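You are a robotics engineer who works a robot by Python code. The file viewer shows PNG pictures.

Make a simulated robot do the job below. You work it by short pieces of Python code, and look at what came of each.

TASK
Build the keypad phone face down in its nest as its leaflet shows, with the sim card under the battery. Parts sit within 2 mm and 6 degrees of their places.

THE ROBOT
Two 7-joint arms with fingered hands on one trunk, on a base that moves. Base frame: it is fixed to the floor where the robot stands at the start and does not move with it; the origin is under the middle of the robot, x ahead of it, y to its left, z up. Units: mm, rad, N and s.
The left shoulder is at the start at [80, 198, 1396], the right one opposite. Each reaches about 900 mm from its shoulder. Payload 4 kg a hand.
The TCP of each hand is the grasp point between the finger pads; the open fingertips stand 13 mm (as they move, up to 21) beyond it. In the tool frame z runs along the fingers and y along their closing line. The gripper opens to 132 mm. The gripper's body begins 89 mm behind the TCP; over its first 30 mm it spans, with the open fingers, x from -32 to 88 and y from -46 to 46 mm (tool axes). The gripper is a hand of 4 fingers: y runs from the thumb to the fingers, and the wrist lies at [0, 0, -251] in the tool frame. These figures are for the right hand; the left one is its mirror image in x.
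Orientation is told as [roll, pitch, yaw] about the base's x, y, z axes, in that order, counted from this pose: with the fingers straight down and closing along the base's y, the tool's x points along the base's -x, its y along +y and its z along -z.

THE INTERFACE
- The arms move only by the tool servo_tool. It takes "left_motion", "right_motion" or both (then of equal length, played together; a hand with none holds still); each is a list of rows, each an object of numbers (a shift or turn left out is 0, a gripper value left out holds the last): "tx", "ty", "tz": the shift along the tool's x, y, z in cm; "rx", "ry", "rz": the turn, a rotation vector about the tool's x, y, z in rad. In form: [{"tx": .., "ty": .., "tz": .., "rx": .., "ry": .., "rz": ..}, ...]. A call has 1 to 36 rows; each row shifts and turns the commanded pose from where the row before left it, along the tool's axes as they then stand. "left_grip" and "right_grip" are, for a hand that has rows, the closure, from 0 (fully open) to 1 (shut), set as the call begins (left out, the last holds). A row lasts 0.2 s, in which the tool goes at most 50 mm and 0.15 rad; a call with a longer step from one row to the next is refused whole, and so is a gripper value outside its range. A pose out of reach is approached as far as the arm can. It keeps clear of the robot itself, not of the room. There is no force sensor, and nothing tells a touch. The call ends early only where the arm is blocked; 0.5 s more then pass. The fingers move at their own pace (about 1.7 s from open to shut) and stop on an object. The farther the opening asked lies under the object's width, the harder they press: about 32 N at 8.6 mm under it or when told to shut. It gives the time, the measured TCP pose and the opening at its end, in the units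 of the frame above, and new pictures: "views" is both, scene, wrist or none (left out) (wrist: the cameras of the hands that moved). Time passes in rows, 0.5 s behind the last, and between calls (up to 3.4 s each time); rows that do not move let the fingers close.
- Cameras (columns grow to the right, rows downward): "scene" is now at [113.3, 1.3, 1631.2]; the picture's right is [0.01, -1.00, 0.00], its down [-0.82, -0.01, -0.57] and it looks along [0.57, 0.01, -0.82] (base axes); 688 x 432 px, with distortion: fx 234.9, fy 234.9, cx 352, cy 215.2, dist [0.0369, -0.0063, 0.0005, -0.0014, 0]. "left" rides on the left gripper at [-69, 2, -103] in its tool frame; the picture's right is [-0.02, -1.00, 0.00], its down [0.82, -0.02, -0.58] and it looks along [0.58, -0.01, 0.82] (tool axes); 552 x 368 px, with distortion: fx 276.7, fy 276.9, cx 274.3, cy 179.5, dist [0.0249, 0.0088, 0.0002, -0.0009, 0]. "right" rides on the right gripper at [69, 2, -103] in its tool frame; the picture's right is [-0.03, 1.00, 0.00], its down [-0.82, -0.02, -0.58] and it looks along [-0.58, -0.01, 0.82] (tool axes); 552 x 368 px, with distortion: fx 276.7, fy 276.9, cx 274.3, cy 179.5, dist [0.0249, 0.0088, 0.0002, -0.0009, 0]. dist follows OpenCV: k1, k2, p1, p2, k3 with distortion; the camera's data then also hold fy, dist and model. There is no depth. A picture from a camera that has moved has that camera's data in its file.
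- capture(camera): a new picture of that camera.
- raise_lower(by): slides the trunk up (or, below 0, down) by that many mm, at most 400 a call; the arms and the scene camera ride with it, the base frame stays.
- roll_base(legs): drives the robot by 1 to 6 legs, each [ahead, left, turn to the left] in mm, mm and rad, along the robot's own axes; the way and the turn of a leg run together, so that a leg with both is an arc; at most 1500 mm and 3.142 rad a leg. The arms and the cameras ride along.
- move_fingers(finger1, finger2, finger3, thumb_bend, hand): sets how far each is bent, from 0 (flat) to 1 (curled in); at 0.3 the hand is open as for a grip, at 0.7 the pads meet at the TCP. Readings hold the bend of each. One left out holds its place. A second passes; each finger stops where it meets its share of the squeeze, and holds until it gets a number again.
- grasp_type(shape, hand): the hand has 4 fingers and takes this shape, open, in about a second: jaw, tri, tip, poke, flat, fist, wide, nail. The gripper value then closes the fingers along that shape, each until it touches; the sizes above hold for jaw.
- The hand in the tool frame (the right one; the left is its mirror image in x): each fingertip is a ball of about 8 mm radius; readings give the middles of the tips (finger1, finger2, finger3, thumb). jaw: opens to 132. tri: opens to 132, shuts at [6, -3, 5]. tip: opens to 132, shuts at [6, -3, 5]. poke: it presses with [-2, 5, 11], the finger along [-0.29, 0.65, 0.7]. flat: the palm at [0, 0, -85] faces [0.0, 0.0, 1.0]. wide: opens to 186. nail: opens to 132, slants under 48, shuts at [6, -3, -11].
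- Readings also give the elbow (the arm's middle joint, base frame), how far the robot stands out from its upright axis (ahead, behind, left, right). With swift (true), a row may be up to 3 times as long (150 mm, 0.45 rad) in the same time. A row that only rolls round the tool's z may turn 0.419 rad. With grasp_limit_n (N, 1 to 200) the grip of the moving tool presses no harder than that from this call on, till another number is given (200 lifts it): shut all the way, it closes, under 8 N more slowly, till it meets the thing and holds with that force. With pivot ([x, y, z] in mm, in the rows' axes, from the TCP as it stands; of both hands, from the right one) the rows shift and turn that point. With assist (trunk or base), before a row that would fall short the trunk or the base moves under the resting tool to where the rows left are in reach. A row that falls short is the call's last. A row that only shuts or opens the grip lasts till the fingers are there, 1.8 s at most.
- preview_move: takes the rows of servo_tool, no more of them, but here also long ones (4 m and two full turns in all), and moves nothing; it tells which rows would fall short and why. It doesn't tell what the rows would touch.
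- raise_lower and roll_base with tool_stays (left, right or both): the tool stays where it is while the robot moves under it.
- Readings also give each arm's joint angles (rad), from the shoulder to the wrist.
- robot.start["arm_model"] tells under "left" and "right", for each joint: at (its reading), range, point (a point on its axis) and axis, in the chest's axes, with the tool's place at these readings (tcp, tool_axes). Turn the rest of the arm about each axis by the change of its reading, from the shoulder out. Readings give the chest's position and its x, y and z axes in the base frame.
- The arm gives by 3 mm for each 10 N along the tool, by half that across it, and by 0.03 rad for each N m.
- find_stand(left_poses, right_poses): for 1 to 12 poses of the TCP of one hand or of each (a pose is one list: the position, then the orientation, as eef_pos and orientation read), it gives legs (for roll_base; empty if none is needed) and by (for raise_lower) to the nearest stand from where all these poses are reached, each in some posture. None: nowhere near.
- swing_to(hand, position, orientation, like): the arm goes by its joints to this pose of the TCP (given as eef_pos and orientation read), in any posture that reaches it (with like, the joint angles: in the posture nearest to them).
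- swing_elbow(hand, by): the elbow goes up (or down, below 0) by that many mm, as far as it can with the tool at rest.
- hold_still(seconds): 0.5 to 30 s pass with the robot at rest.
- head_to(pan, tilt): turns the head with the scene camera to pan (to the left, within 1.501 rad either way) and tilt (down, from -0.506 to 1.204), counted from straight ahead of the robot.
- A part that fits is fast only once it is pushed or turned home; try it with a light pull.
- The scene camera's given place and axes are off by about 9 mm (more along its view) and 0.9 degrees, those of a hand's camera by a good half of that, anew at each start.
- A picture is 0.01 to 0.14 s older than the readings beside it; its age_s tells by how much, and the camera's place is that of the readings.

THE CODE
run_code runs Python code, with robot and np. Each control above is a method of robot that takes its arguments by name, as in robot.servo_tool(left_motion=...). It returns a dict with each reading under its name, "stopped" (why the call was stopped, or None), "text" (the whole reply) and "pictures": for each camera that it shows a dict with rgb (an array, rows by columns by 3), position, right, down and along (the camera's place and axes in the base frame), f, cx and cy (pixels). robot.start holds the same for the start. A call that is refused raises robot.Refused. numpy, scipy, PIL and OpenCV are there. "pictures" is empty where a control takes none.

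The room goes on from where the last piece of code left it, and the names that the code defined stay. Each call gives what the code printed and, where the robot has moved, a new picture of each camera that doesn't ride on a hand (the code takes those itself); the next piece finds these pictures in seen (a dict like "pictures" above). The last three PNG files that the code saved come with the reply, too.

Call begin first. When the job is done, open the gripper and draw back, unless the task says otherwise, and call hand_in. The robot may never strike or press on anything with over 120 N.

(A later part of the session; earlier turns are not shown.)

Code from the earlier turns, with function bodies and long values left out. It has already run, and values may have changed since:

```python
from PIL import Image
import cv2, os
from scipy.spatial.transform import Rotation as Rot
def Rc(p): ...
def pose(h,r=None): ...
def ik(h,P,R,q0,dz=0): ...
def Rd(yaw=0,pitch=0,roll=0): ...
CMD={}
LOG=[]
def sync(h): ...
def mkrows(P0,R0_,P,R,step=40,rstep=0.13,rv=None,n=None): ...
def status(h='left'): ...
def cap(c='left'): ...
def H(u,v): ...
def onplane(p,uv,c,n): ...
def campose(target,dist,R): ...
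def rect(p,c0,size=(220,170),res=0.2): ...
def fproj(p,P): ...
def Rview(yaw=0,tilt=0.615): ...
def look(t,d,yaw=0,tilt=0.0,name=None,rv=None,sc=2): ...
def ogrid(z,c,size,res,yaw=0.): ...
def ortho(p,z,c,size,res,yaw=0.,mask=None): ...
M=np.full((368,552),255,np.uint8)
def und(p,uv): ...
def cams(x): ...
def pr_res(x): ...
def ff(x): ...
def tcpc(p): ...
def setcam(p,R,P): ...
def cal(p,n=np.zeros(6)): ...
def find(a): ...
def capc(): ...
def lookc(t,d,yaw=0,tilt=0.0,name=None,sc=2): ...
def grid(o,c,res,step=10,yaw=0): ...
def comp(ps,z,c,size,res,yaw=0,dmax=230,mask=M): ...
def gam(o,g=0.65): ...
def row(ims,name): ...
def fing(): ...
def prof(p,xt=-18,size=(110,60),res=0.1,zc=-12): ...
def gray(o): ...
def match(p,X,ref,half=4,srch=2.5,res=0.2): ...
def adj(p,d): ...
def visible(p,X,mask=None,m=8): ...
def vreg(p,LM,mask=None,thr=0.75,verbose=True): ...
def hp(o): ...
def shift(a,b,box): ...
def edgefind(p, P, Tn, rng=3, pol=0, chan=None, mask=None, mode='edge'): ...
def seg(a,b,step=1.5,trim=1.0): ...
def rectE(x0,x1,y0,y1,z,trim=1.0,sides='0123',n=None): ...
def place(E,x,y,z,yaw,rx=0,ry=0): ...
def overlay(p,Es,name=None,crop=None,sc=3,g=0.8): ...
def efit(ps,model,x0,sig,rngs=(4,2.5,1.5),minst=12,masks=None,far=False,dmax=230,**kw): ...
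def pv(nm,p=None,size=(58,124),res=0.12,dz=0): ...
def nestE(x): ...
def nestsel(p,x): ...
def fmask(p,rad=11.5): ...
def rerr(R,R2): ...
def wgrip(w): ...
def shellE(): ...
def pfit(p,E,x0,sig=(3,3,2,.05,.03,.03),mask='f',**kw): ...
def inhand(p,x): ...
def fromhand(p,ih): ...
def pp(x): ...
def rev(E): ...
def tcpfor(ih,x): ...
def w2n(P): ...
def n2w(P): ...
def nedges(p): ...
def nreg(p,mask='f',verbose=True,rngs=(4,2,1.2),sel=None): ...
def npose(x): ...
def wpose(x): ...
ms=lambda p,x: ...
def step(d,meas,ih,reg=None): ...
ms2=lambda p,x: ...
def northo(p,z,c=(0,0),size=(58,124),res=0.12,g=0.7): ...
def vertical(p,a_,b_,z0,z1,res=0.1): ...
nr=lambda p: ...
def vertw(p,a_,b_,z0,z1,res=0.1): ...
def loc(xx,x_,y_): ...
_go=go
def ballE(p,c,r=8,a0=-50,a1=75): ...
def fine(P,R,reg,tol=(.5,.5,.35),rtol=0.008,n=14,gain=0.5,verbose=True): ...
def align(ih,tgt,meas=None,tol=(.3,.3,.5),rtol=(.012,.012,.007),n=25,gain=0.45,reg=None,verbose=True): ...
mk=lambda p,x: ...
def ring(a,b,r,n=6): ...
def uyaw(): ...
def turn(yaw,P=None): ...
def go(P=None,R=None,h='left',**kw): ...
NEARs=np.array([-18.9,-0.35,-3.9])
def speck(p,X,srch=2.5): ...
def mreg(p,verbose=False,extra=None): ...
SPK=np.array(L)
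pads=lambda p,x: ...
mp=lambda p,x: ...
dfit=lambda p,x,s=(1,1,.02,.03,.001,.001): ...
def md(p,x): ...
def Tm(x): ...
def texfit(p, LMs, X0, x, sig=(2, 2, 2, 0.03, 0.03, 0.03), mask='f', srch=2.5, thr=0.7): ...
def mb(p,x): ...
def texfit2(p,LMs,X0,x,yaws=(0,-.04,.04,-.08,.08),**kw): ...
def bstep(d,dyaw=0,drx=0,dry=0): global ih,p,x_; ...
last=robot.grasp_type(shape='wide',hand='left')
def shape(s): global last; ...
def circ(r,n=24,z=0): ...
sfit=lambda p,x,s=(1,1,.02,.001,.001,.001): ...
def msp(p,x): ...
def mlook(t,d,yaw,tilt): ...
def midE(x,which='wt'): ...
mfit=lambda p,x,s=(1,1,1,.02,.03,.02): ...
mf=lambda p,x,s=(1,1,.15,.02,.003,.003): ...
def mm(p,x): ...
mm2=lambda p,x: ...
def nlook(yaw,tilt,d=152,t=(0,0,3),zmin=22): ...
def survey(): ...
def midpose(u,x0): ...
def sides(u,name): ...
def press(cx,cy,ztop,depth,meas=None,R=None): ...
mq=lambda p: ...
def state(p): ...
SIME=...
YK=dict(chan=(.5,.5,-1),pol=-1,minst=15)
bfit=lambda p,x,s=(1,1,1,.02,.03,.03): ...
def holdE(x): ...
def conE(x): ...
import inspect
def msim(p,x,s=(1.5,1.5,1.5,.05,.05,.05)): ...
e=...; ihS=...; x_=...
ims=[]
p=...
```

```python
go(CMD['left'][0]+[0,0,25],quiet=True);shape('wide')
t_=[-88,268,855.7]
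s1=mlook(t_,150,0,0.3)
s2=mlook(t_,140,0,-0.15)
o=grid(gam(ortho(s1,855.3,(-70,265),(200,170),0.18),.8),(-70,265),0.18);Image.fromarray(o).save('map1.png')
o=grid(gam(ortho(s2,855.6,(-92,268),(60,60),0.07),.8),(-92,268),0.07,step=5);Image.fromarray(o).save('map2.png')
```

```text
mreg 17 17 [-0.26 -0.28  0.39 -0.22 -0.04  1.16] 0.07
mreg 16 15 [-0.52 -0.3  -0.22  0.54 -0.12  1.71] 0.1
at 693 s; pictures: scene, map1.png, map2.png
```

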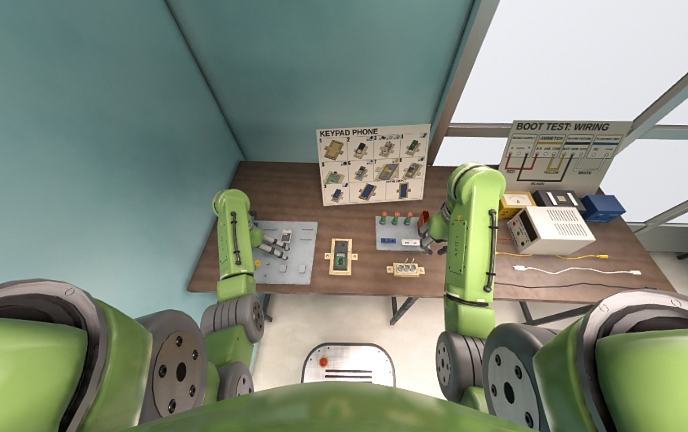

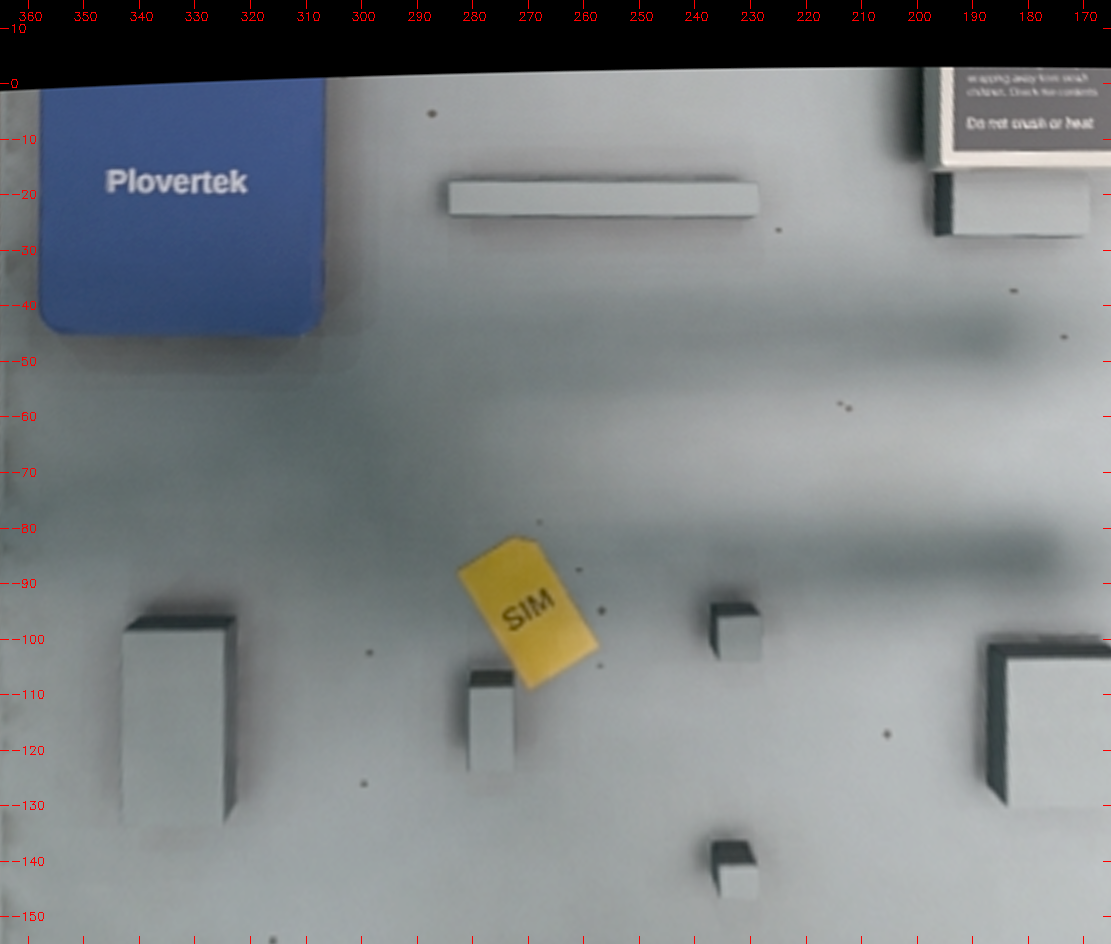

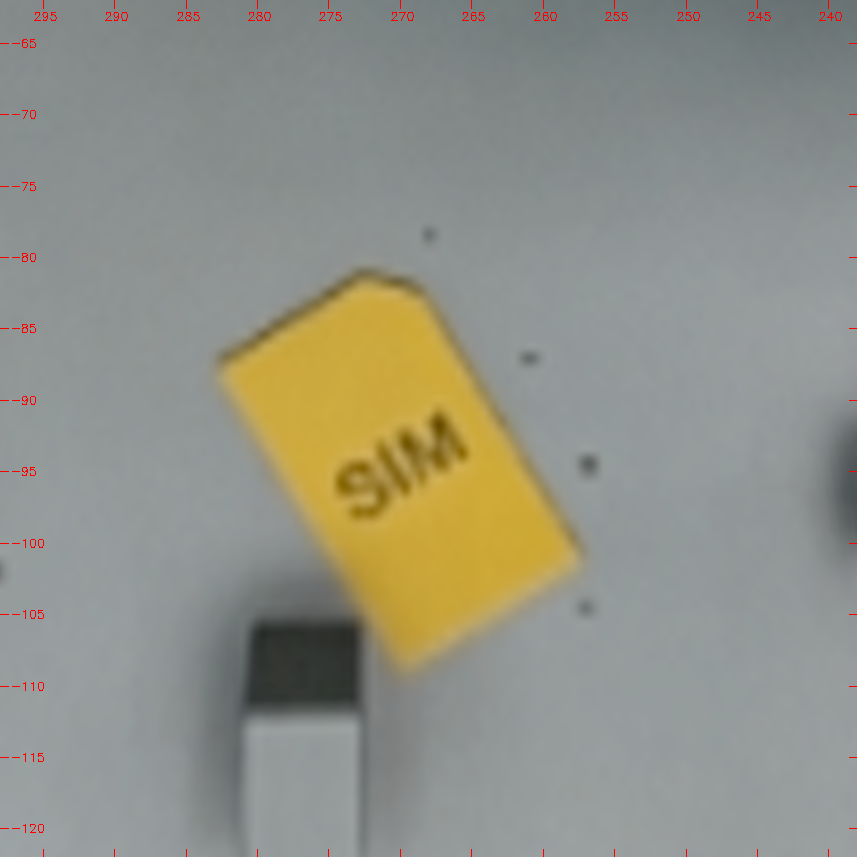

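```python
SX2,e=efit([s1,s2],lambda x:place(SIME,*x),[-94.3,269.9,855.66,.55,0,0],(2,2,1,.05,.05,.05),masks=M,**YK);print(pp(SX2),e)
print(CMD['right'],last['right_joint angles'])
```

```text
xyz=[-94.55 270.01 855.48] yaw,rx,ry(mrad)=[551.37  -7.65  -2.89] (72, 0.04)
(array([-114.72, -290.85, 1062.1 ]), array([[-1., -0., -0.],
       [-0.,  1.,  0.],
       [ 0.,  0., -1.]])) [0.113, -0.819, 1.681, 1.208, 1.827, 2.88, 0.143]
at 693 s; pictures: none, as the robot has not moved
```

```python
PR0,RR0=CMD['right'][0].copy(),CMD['right'][1].copy()
last=robot.grasp_type(shape='nail',hand='right');go(h='right',grip=wgrip(8),wait=8,quiet=True)
go([-80,265,980],Rd(0),quiet=True)
turn(-np.pi/2,[-70,200,1060])
RL=Rview(-np.pi/2,0.75);PL=np.array([-60,40,1080.])
go(PL,RL,quiet=True)
def rpose(d,ang=0.3):
    cam=PL+RL@np.array([-69,2,-103.]);rayd=RL@np.array([np.sin(ang),0,np.cos(ang)])
    zR=RL@np.array([np.cos(ang),0,-np.sin(ang)]);RR=np.c_[rayd,np.cross(zR,rayd),zR]
    return cam+rayd*d-RR@np.array([-18,0,-4.]),RR
P_,R_=rpose(150);print(P_,R_)
go(P_+[0,-120,0],Rd(np.pi/2),h='right',quiet=True)
go(P_+[0,-60,0],R_,h='right',quiet=True)
go(P_,R_,h='right',step=20,wait=2,quiet=True)
p=capc();overlay(p,[],'full',sc=2);print(last['right_joint angles'],last['left_joint angles'])
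```

```text
[ -58.     -9.75 1049.38] [[ 0.   -1.   -0.  ]
 [-0.43 -0.    0.9 ]
 [-0.9   0.   -0.43]]
right P=[ -57.33  -89.74 1048.  ] rpy=[-0.007, -0.771, 1.573] w=6.3 err=[  0.67 -19.99  -1.38] rerr=[-0.35, -0.005, -0.004] q=[0.026, -0.099, 0.616, 1.676, 2.882, 2.69, -0.693] stop=None
Traceback (most recent call last):
  File "code112", line 14, in <module>
    go(P_+[0,-60,0],R_,h='right',quiet=True)
    ~~^^^^^^^^^^^^^^^^^^^^^^^^^^^^^^^^^^^^^^
  File "code54", line 10, in go
    return _go2(P,R,h=h,**kw)
  File "code46", line 7, in go
    status(h);sync(h);raise RuntimeError('fell short: '+r_['text'][:200])
                      ^^^^^^^^^^^^^^^^^^^^^^^^^^^^^^^^^^^^^^^^^^^^^^^^^^^
RuntimeError: fell short: clock: 710.8
left_eef_pos: [608.3, -75.1, 1080.6]
left_orientation: [-0.002, -0.746, -1.862]
left_width: 185.3
left_shape: wide
left_bend: [0.04, 0.02, 0.02, 0.0]
left_fingertips: [[-17.8, 100.6, -12.
at 711 s; pictures: scene
```

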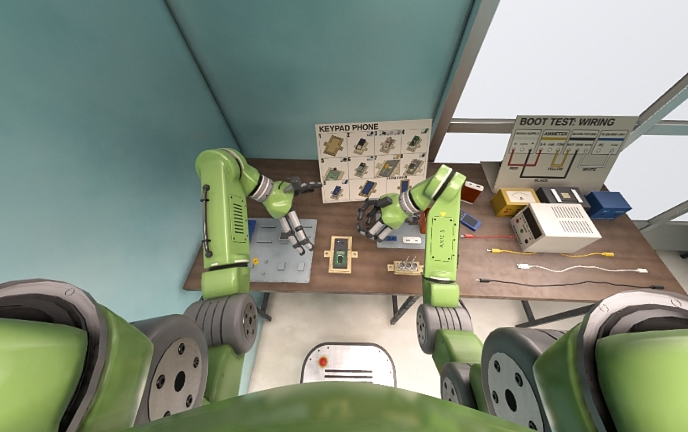

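```python
PRr,RRr=pose('right')
def lpose(d,ang=0.3):
    rayd=RRr[:,0];zR=RRr[:,2]
    zL=rayd*np.cos(ang)-zR*np.sin(ang);xL=rayd*np.sin(ang)+zR*np.cos(ang);R=np.c_[xL,np.cross(zL,xL),zL]
    cam=PRr+RRr@np.array([-18,0,-4.])-rayd*d
    return cam-R@np.array([-69,2,-103.]),R
P_,R_=lpose(150,0.25);print(P_,R_)
go(CMD['left'][0],R_,quiet=True)
go(P_,R_,step=20,wait=2,quiet=True)
p=capc();overlay(p,[],'full',sc=2);print(last['right_joint angles'],last['left_joint angles'])
```

```text
[ -59.21  -27.02 1056.82] [[ 0.01  1.    0.  ]
 [ 0.5  -0.   -0.87]
 [-0.87  0.01 -0.5 ]]
[0.026, -0.099, 0.62, 1.672, 2.88, 2.691, -0.695] [0.14, -0.543, 1.438, 0.89, 1.892, -2.264, 0.93]
at 714 s; pictures: scene, full.png
```

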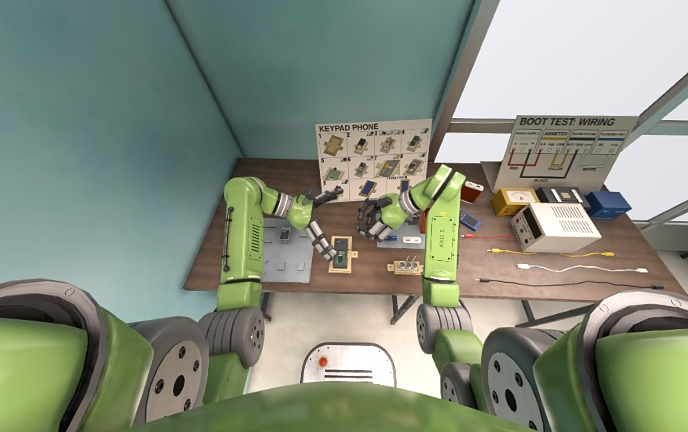

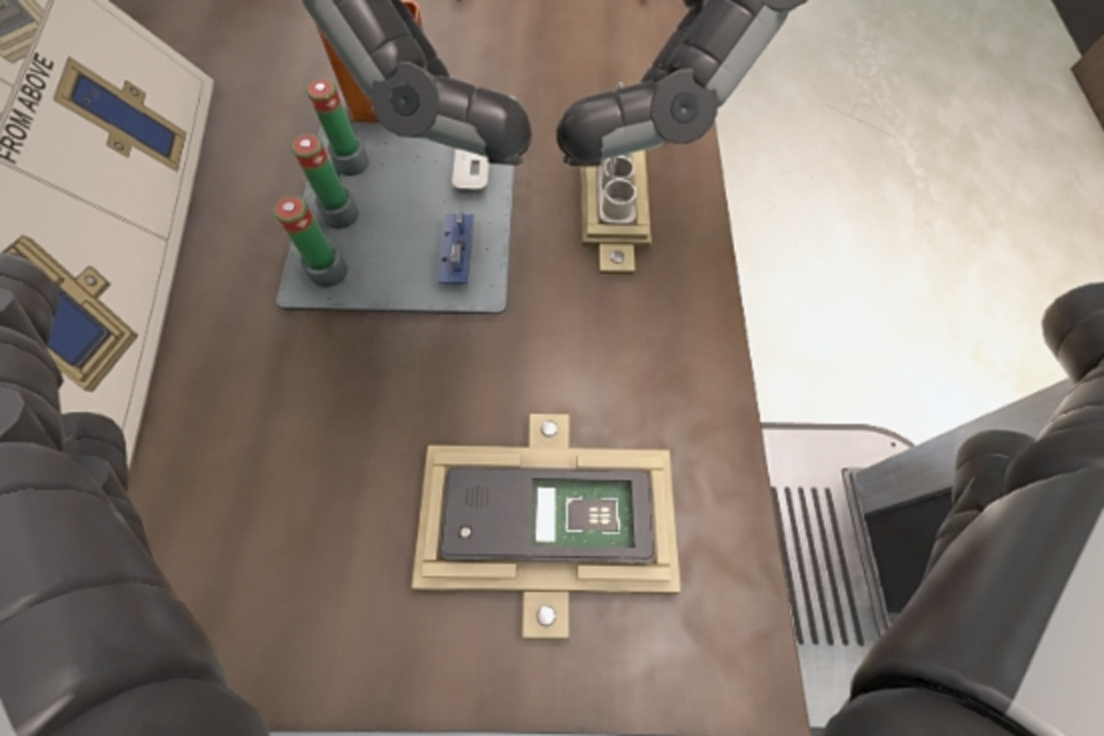

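```python
ims=[]
for d in (100,75):
    P_,R_=lpose(d,0.25)
    try: go(P_,R_,step=10,wait=2,quiet=True)
    except Exception as ex: print(ex);break
    p=capc();print(d,pose('left')[0]-P_)
overlay(p,[],'full',sc=2)
Image.fromarray(cv2.resize(gam(p['rgb'],.6)[20:120,190:360],None,fx=8,fy=8,interpolation=cv2.INTER_CUBIC)).save('nails.png')
print(last['right_fingertips'],last['right_width'])
```

```text
100 [ 0.95 -0.6  -2.07]
75 [-1.75 -0.69  0.55]
[[17.9, 12.8, -11.1], [-18.2, 11.8, -11.6], [-18.0, -11.4, -11.1], [17.5, -11.6, -9.9]] 6.3
at 717 s; pictures: scene, full.png, nails.png
```

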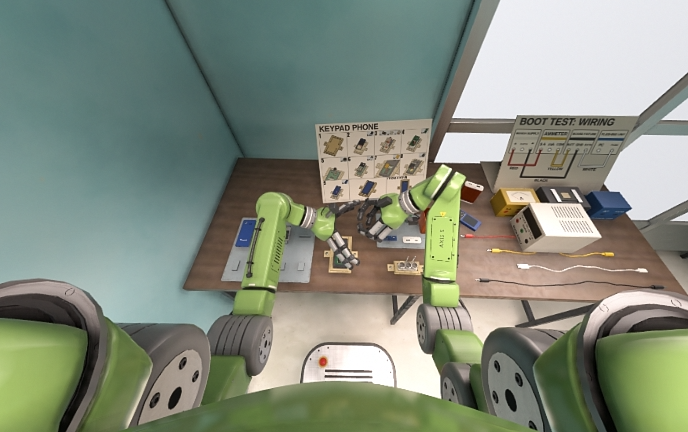

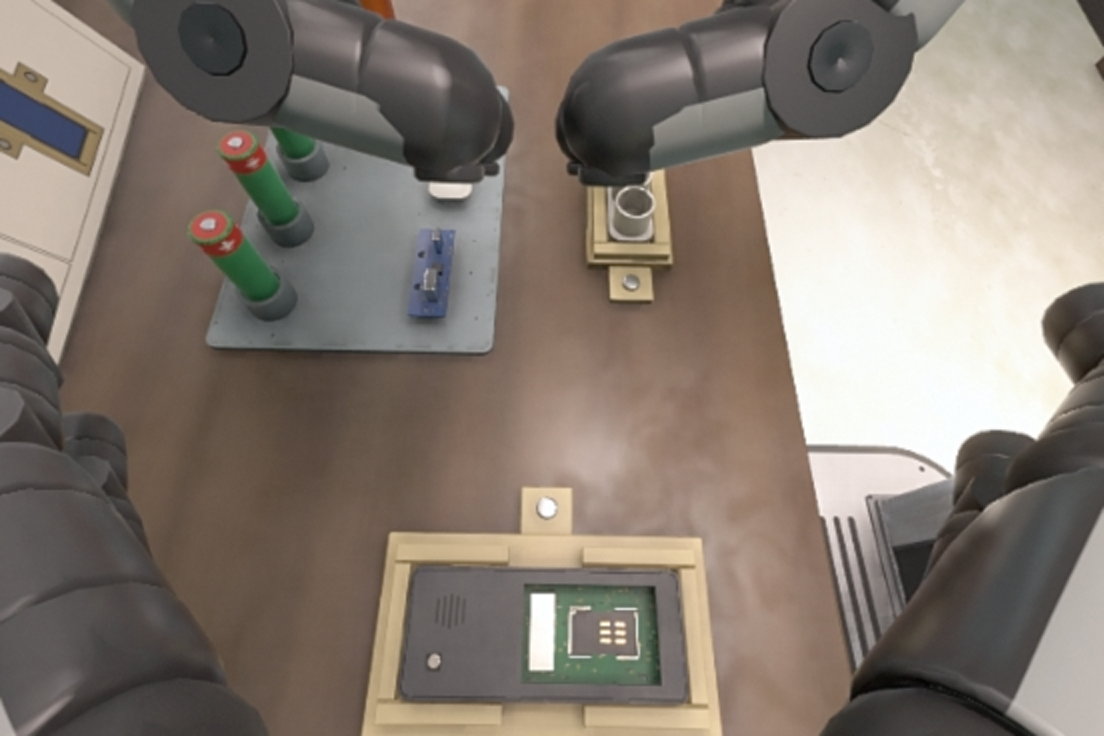

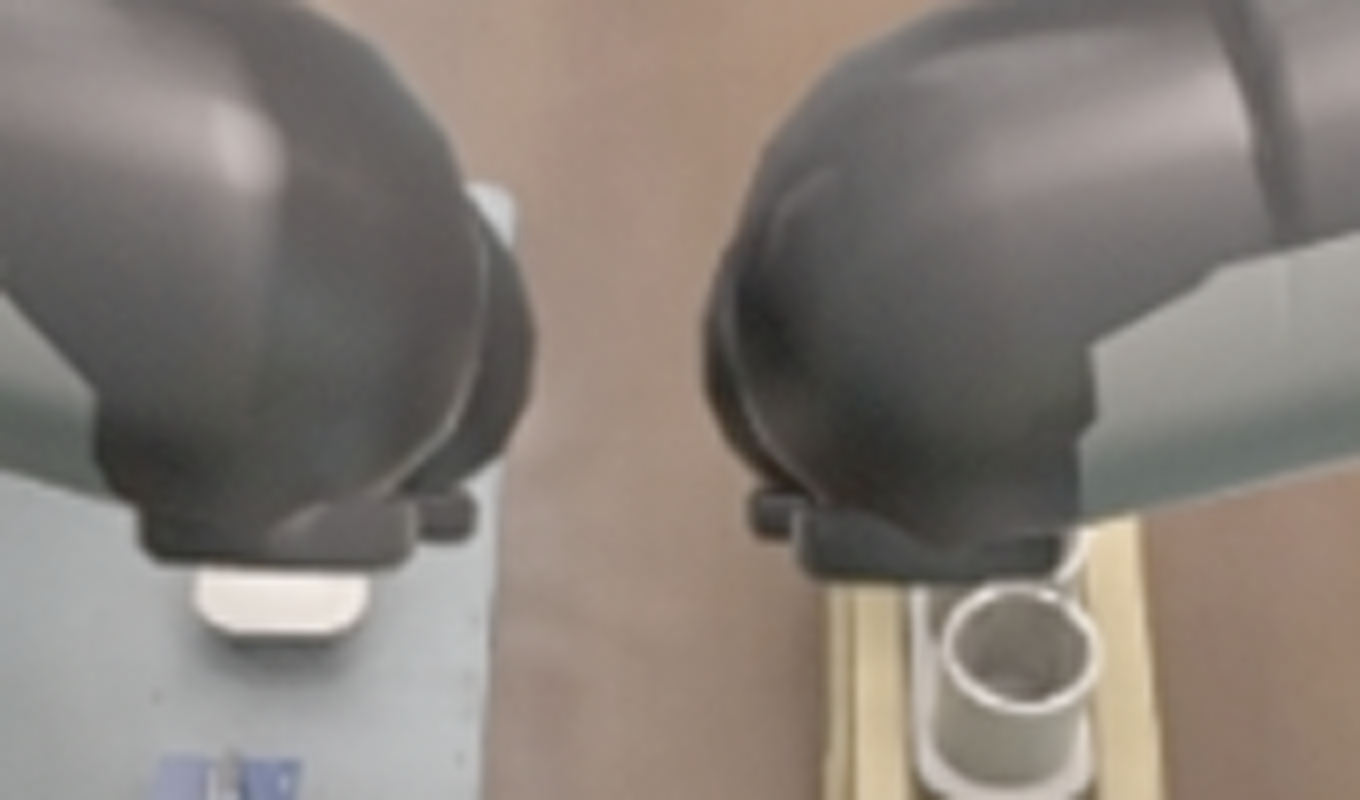

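```python
SIDE=[]
def sideimg(p,xp=-21.7,res=0.04,ys=(-30,30),zs=(-16,2)):
    P,R=pose('right');yy,zz_=np.meshgrid(np.arange(*ys,res),np.arange(*zs,res));G=np.stack([np.full_like(yy,xp),yy,zz_],-1)
    uv=fproj(p,P+G.reshape(-1,3)@R.T).astype(np.float32).reshape(*yy.shape,2)
    o=gam(cv2.remap(p['rgb'],uv[...,0],uv[...,1],cv2.INTER_CUBIC),.6)
    for y_ in range(ys[0],ys[1]):
        u=int((y_-ys[0])/res);cv2.line(o,(u,o.shape[0]-(14 if y_%5==0 else 6)),(u,o.shape[0]),(255,0,0))
    for z_ in range(zs[0],zs[1]):
        v=int((z_-zs[0])/res);cv2.line(o,(o.shape[1]//2-(8 if z_%5==0 else 4),v),(o.shape[1]//2+4,v),(255,0,0))
    return o
ims=[]
for w in (41,28,16,11):
    go(h='right',grip=wgrip(w),wait=6,quiet=True);p=capc();SIDE.append(p);ims.append(sideimg(p));print(w,last['right_width'],last['right_fingertips'])
Image.fromarray(np.concatenate(ims,0)).save('nails.png')
```

```text
41 39.6 [[17.9, 27.9, -11.3], [-18.4, 27.7, -10.8], [-18.5, -27.6, -11.1], [18.0, -28.3, -9.3]]
28 27.1 [[18.0, 21.5, -9.8], [-17.9, 22.6, -11.2], [-18.5, -21.3, -11.6], [17.8, -22.1, -10.9]]
16 15.5 [[17.5, 15.9, -10.9], [-18.0, 15.9, -10.7], [-17.7, -14.8, -11.0], [17.5, -15.7, -11.0]]
11 10.5 [[18.7, 13.1, -11.6], [-18.0, 12.7, -11.1], [-17.6, -13.3, -11.1], [17.7, -14.2, -11.2]]
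at 725 s; pictures: scene, nails.png
```

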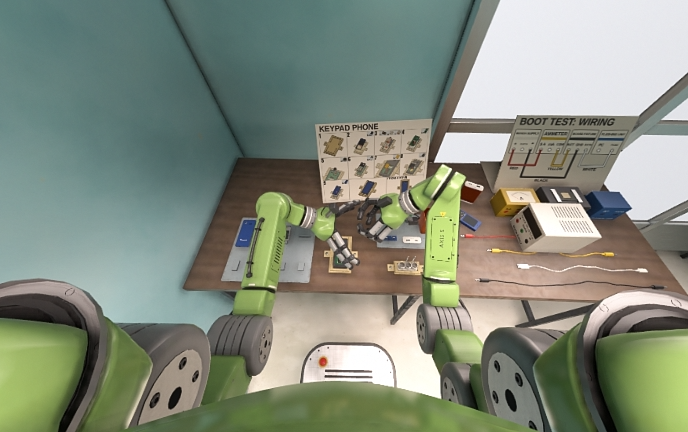

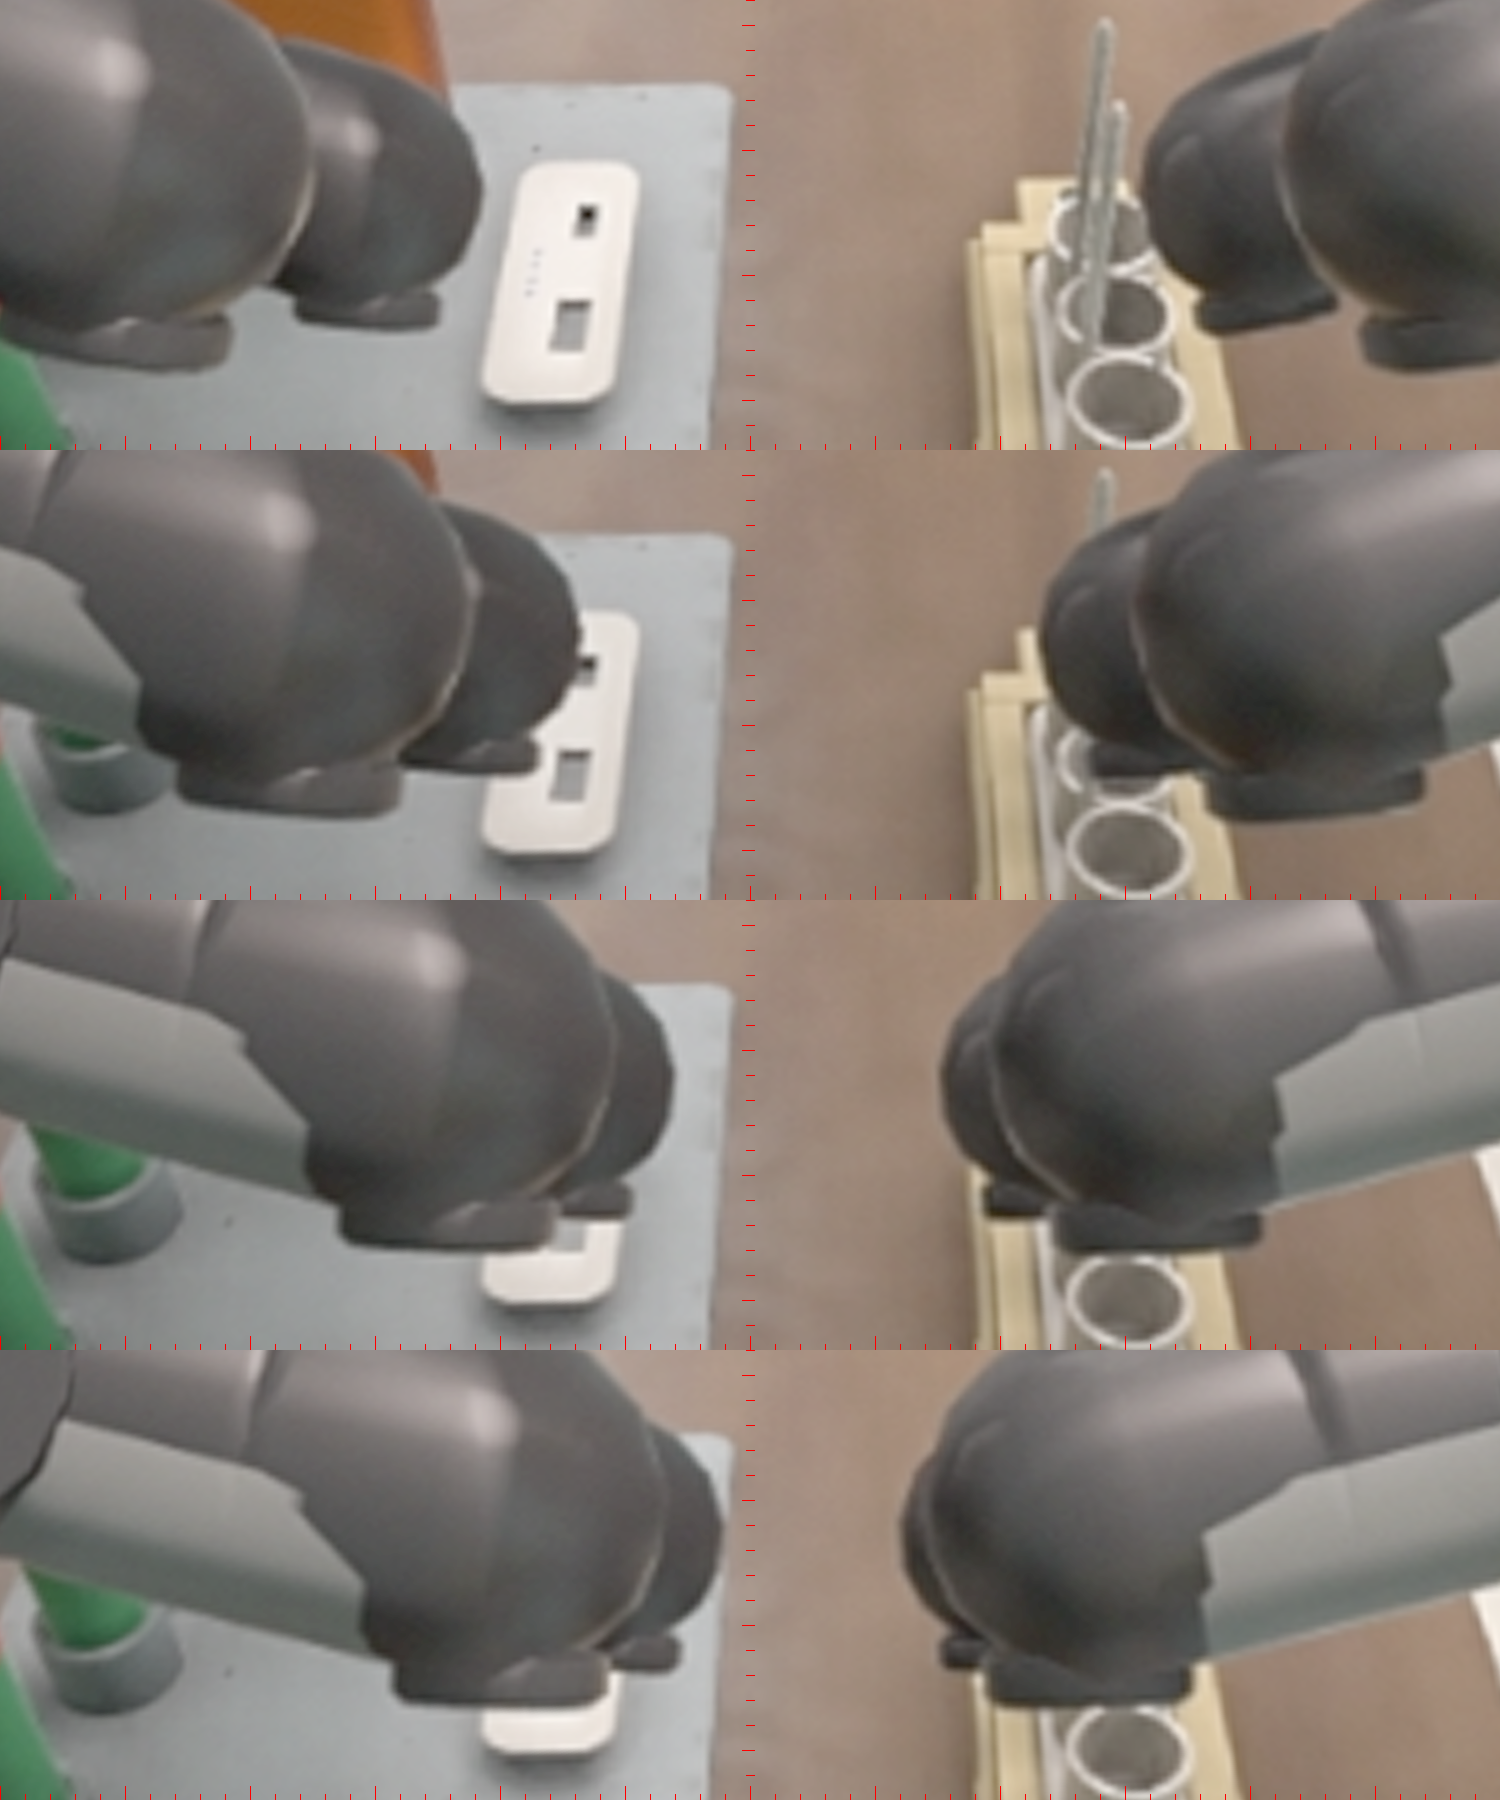

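```python
P_,R_=lpose(170,0.25);go(P_,R_,step=20,quiet=True)
go([-70,120,1060],Rview(-np.pi/2,0.5),quiet=True)
go([-70,230,1020],Rd(-np.pi/2),quiet=True)
go(CMD['right'][0]+[0,-60,10],Rd(np.pi/2),h='right',quiet=True)
go(PR0,RR0,h='right',quiet=True)
print(last['right_joint angles'],last['left_joint angles'],uyaw())
print(len(LOG),LOG[-1] if len(LOG) else None)
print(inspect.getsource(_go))
```

```text
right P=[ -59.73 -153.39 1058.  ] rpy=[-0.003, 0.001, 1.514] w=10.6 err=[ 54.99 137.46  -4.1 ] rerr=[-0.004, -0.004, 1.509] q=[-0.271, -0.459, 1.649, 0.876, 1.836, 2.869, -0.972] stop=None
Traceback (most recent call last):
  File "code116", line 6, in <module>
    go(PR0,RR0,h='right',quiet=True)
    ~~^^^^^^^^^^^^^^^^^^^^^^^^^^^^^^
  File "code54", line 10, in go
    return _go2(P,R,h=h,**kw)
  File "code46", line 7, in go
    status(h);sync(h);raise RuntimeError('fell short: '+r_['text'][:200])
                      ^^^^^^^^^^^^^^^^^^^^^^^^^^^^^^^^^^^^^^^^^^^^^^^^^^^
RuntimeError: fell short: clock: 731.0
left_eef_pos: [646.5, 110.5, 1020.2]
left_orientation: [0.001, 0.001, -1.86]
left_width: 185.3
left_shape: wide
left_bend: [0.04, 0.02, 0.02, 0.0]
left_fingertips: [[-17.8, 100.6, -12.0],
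at 731 s; pictures: scene
```

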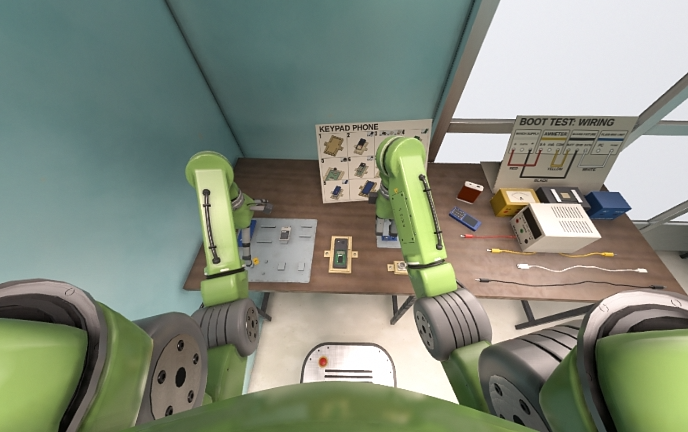

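```python
try:
    go(CMD['right'][0],Rd(0),h='right',quiet=True)
    go(PR0+[20,0,-10],RR0,h='right',quiet=True)
except Exception as ex: print(str(ex)[:100])
print(pose('right')[0],last['right_joint angles'],last['left_joint angles'],uyaw())
print(len(LOG),LOG[-1] if len(LOG) else None)
```

```text
[ -92.83 -291.83 1050.  ] [0.113, -0.716, 1.681, 1.103, 1.843, 2.869, 0.159] [0.244, -0.483, 1.433, 1.1, 1.234, -2.794, 0.984] -1.5707963267948963
552 (array([ -94.72, -290.85, 1052.1 ]), array([[-1., -0., -0.],
       [-0.,  1.,  0.],
       [ 0.,  0., -1.]]), (array([ -92.83, -291.83, 1050.  ]), array([[-1.  , -0.  ,  0.01],
       [-0.  ,  1.  ,  0.  ],
       [-0.01,  0.  , -1.  ]])))
at 735 s; pictures: scene
```

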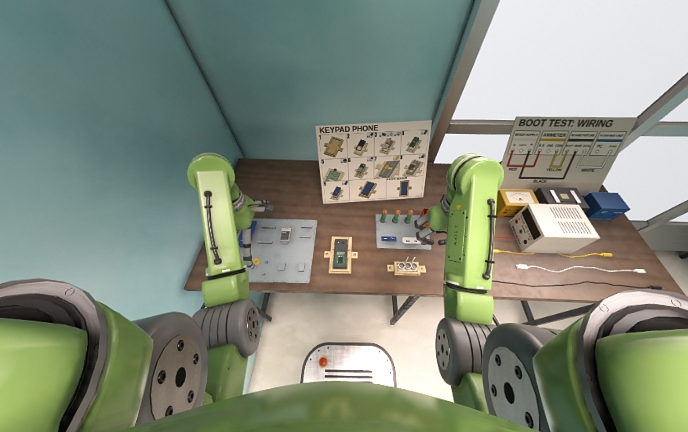

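```python
SX2[2]=855.66;SX2[4:6]=0
Rgs=Rd(SX2[3]-np.pi)
turn(SX2[3]-np.pi,[-75,280,950]);shape('nail');go(grip=wgrip(16),lim=5,wait=8,quiet=True)
Rs,Ps=Tm(SX2)
Pg=Ps+Rs@np.array([6.5,0,-0.76])-Rgs@np.array(NEARs)
go(Pg+[0,0,18],Rgs,step=20,wait=2,quiet=True)
def simfit(p,x,s=(3,3,3,.08,.004,.004)):
    return pfit(p,SIME,x,sig=s,rngs=(4,2.5,1.5),**YK)
p=mreg(capc(),True);x_,e=simfit(p,SX2);print(pp(x_),e,inhand(p,x_)[0])
overlay(p,[place(SIME,*x_),np.array(SPK)],'full',sc=2)
```

```text
mreg 15 15 [-0.25  0.13  0.64 -0.12 -0.04 -0.07] 0.07
xyz=[-94.43 270.07 855.12] yaw,rx,ry(mrad)=[548.64  -0.11  -0.96] (36, 0.04) [-26.92  -0.96  14.36]
at 745 s; pictures: scene, full.png
```

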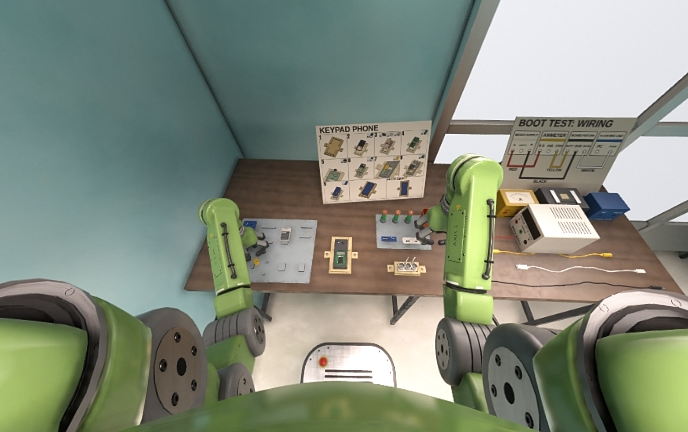

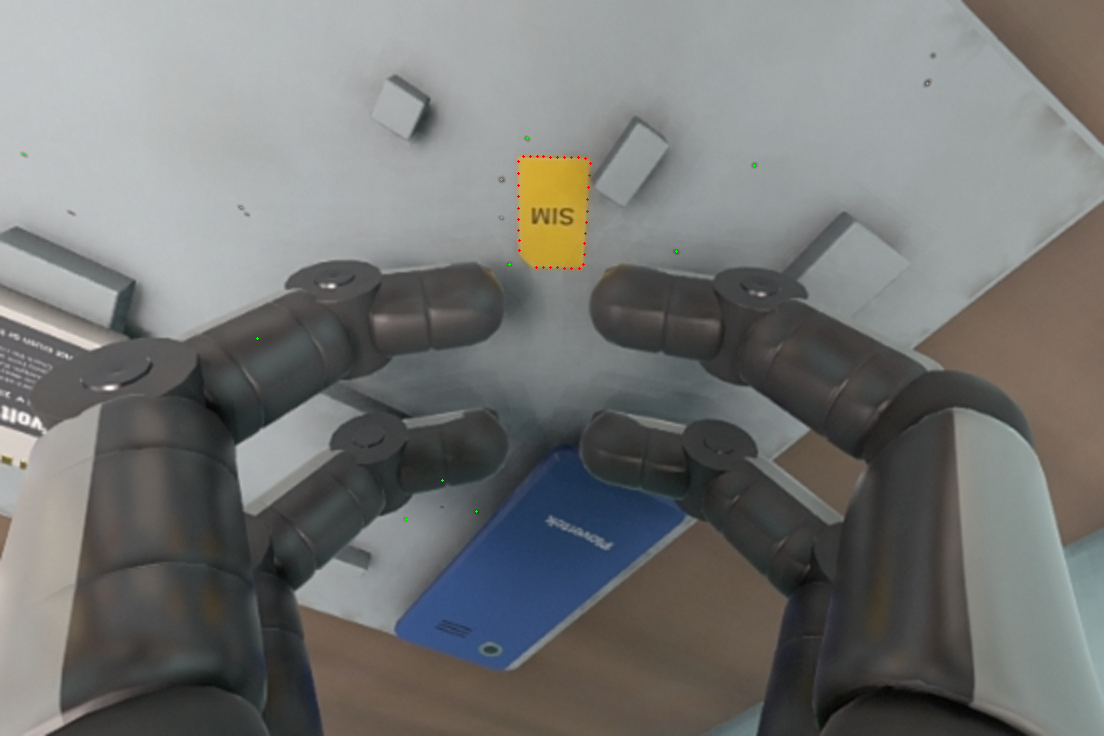

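```python
from scipy.ndimage import gaussian_filter1d
def bgap(p,rows=(150,157),mid=273,scale=277/101.5):
    g_=p['rgb'][rows[0]:rows[1],:,:2].astype(float).mean((0,2));d_=gaussian_filter1d(g_,0.8,order=1)
    def pk(a,lo,hi):
        i=lo+np.argmax(a[lo:hi]);return i+0.5*(a[i-1]-a[i+1])/(a[i-1]-2*a[i]+a[i+1])
    l=pk(d_,mid-26,mid);r_=pk(-d_,mid+1,mid+27);return round((r_-l)/scale,2),round((r_+l)/2,2)
for lim,w in ((5,16),(5,10.5),(5,16),(1,10.5),(5,16),(1,9.5),(5,16),(2,9.5),(5,16),(2,8.5),(5,16)):
    t0=last['clock'];go(grip=wgrip(w),lim=lim,wait=6,quiet=True);p=capc();print(lim,w,bgap(p),last['left_width'],round(last['clock']-t0,1))
```

```text
5 16 (np.float64(15.86), np.float64(272.63)) 15.4 1.5
5 10.5 (np.float64(10.66), np.float64(274.23)) 10.3 2.0
5 16 (np.float64(15.9), np.float64(273.68)) 14.4 1.8
1 10.5 (np.float64(10.82), np.float64(273.5)) 11.2 1.6
5 16 (np.float64(16.4), np.float64(273.3)) 14.8 1.8
1 9.5 (np.float64(10.33), np.float64(273.03)) 10.9 2.0
5 16 (np.float64(15.94), np.float64(273.12)) 15.2 1.8
2 9.5 (np.float64(9.85), np.float64(273.62)) 10.9 2.2
5 16 (np.float64(15.27), np.float64(273.81)) 15.4 1.8
2 8.5 (np.float64(8.75), np.float64(273.04)) 8.4 2.4
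5 16 (np.float64(15.85), np.float64(272.76)) 14.2 2.0
at 766 s; pictures: scene
```

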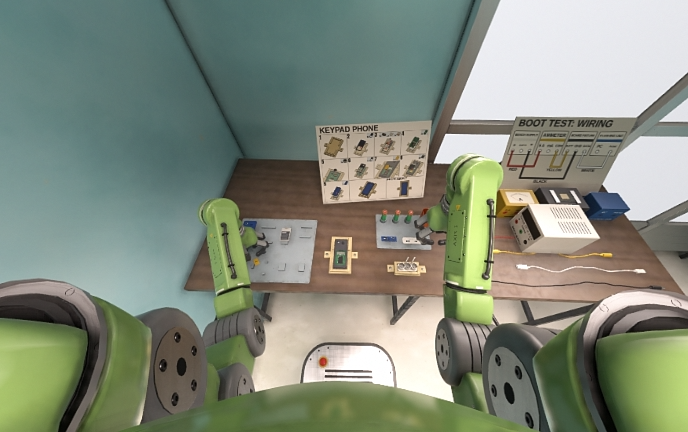

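```python
Pg=Ps+Rs@np.array([6.5,0,-0.76])-Rgs@np.array([-18.9,-0.1,-3.9])
go(CMD['left'][0]-[0,0,10],step=5,wait=1,quiet=True)
p=fine(Pg+[0,0,7],Rgs,mreg,tol=(.5,.5,.8),rtol=.004,n=10)
go(CMD['left'][0]-[0,0,4.5],step=2,wait=1,quiet=True)
p=fine(Pg+[0,0,2],Rgs,mreg,tol=(.5,.5,.8),rtol=.005,n=6)
for i in range(7):
    go(CMD['left'][0]-[0,0,.45],wait=2,quiet=True);p=mreg(capc());x_,e=simfit(p,SX2)
    print('cmd %.2f'%CMD['left'][0][2],'err',p['T'][0]-Pg,rerr(Rgs,p['T'][1])*1000,'card',inhand(p,x_)[0],e)
    if p['T'][0][2]-Pg[2]<0.05: break
overlay(p,[place(SIME,*x_)],'sim_hover',crop=(180,60,380,220),sc=5)
```

```text
fine 0 [-0.87  0.51 -0.87] [3.72 2.11 1.17]
  fine 1 [ 0.41  0.37 -0.3 ] [3.55 3.09 0.36]
  fine 0 [ 0.41  0.42 -0.86] [-4.62  1.96  0.37]
  fine 1 [ 0.09 -0.37 -0.31] [-4.8   1.71  0.42]
cmd 853.19 err [0.15 0.3  1.81] [-5.36  1.24  0.14] card [-25.6    0.12  -2.66] (36, 0.03)
cmd 852.74 err [0.18 0.24 1.81] [-5.36  1.41  0.19] card [-25.58   0.07  -2.65] (36, 0.05)
cmd 852.29 err [-0.63 -0.02  1.3 ] [-4.42  2.15  0.3 ] card [-24.78   0.23  -3.04] (36, 0.07)
cmd 851.84 err [-0.65  0.2   0.65] [-5.    1.94  0.34] card [-24.9    0.43  -3.74] (34, 0.04)
cmd 851.39 err [ 0.32 -0.61  0.17] [-6.26  2.37 -0.13] card [-25.18  -0.78  -4.01] (33, 0.08)
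cmd 850.94 err [ 0.14 -0.37  0.06] [-6.8   2.77 -0.29] card [-25.17  -0.5   -4.18] (33, 0.11)
cmd 850.49 err [ 0.13 -0.39  0.04] [-6.89  2.58 -0.21] card [-25.16  -0.52  -4.22] (33, 0.1)
at 774 s; pictures: scene, sim_hover.png
```

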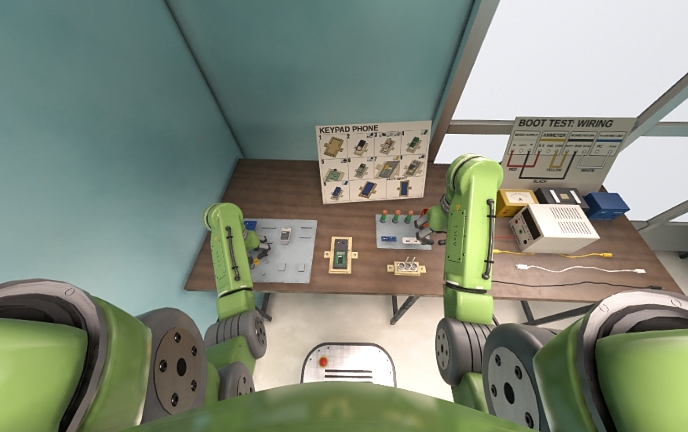

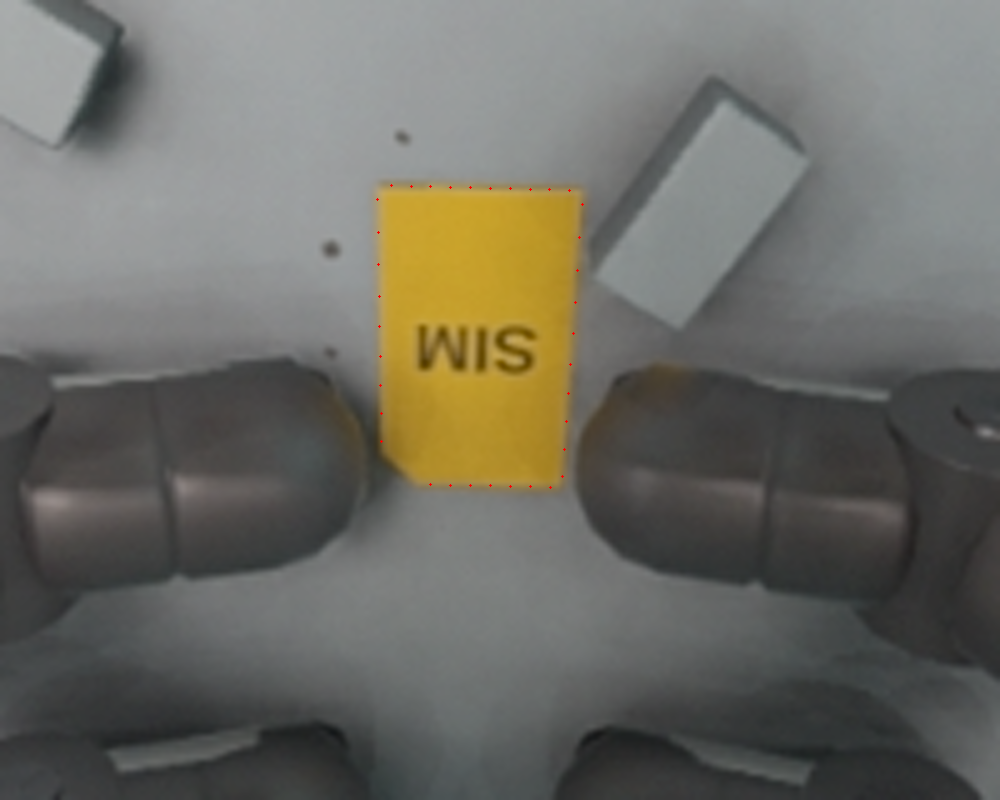

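```python
go(grip=wgrip(8.5),lim=2,wait=8,quiet=True)
p=mreg(capc());x_,e=simfit(p,SX2,(3,3,3,.08,.03,.03))
print(bgap(p),last['left_fingertips'],'err',p['T'][0]-Pg,'card',pp(x_),inhand(p,x_)[0],e)
overlay(p,[place(SIME,*x_)],'sim_closed',crop=(180,60,380,220),sc=5)
```

```text
(np.float64(7.72), np.float64(276.43)) [[-18.7, 12.7, -11.2], [17.7, 10.6, -12.1], [17.4, -10.6, -13.0], [-19.1, -13.4, -11.6]] err [-0.11 -0.12 -0.41] card xyz=[-94.49 270.27 854.98] yaw,rx,ry(mrad)=[555.32  -1.05 -17.58] [-25.04  -0.35  -4.48] (27, 0.03)
at 776 s; pictures: scene, sim_closed.png
```

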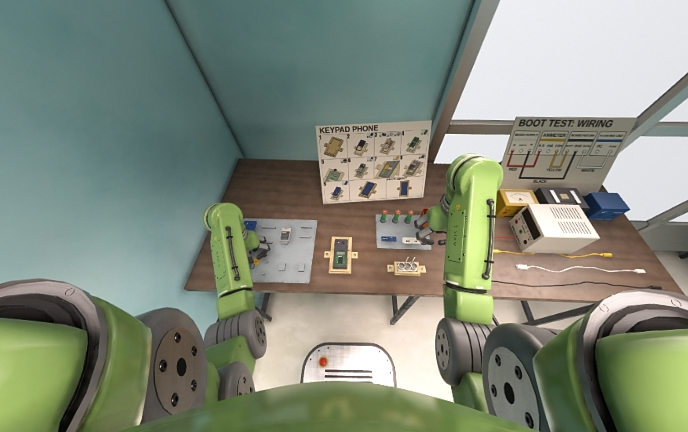

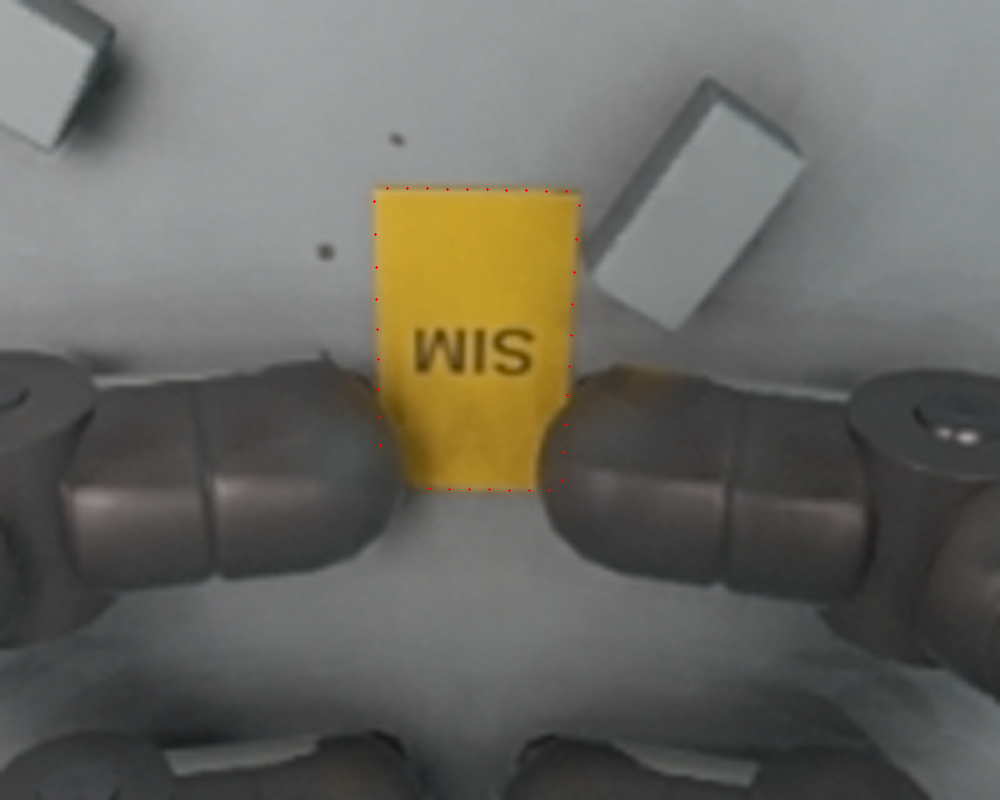

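```python
ihS=inhand(p,x_)
def bgap2(p):
    return bgap(p,rows=(149,154))
for dz in (2,1.5,0,0,0):
    go(CMD['left'][0]+[0,0,dz],step=2,wait=3,quiet=True)
    p=mreg(capc());x_,e=simfit(p,fromhand(p,ihS),(2,2,2,.08,.08,.08));ihS=inhand(p,x_)
    print(last['clock'],'tcp dz %.2f'%(p['T'][0]-Pg)[2],pp(x_),e,ihS[0],bgap2(p),[t[1] for t in last['left_fingertips']])
overlay(p,[place(SIME,*x_)],'sim_lift',crop=(180,60,380,220),sc=5)
```

```text
777.3 tcp dz 1.30 xyz=[-95.01 270.12 855.99] yaw,rx,ry(mrad)=[555.03  -6.72 -15.96] (27, 0.02) [-25.05  -0.53  -3.78] (np.float64(7.64), np.float64(276.73)) [12.7, 10.6, -10.6, -13.4]
778.6 tcp dz 3.01 xyz=[-95.04 270.13 857.91] yaw,rx,ry(mrad)=[556.46 -11.39  -4.62] (27, 0.04) [-25.26  -0.23  -4.01] (np.float64(7.32), np.float64(276.27)) [12.7, 9.8, -10.6, -13.4]
779.5 tcp dz 2.98 xyz=[-95.18 270.35 855.29] yaw,rx,ry(mrad)=[617.65 -28.39  -6.08] (25, 0.04) [-25.24  -0.44  -1.41] (np.float64(5.94), np.float64(276.34)) [11.4, 12.1, -12.1, -12.5]
780.4 tcp dz 2.97 xyz=[-95.12 270.39 855.14] yaw,rx,ry(mrad)=[615.87 -37.22  -8.86] (27, 0.04) [-25.19  -0.45  -1.27] (np.float64(6.17), np.float64(278.3)) [11.4, 12.1, -12.1, -13.2]
781.3 tcp dz 2.98 xyz=[-95.1  270.4  855.09] yaw,rx,ry(mrad)=[616.79 -33.6   -9.37] (27, 0.03) [-25.17  -0.45  -1.21] (np.float64(6.25), np.float64(278.19)) [11.4, 12.1, -12.1, -13.2]
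at 781 s; pictures: scene, sim_lift.png
```

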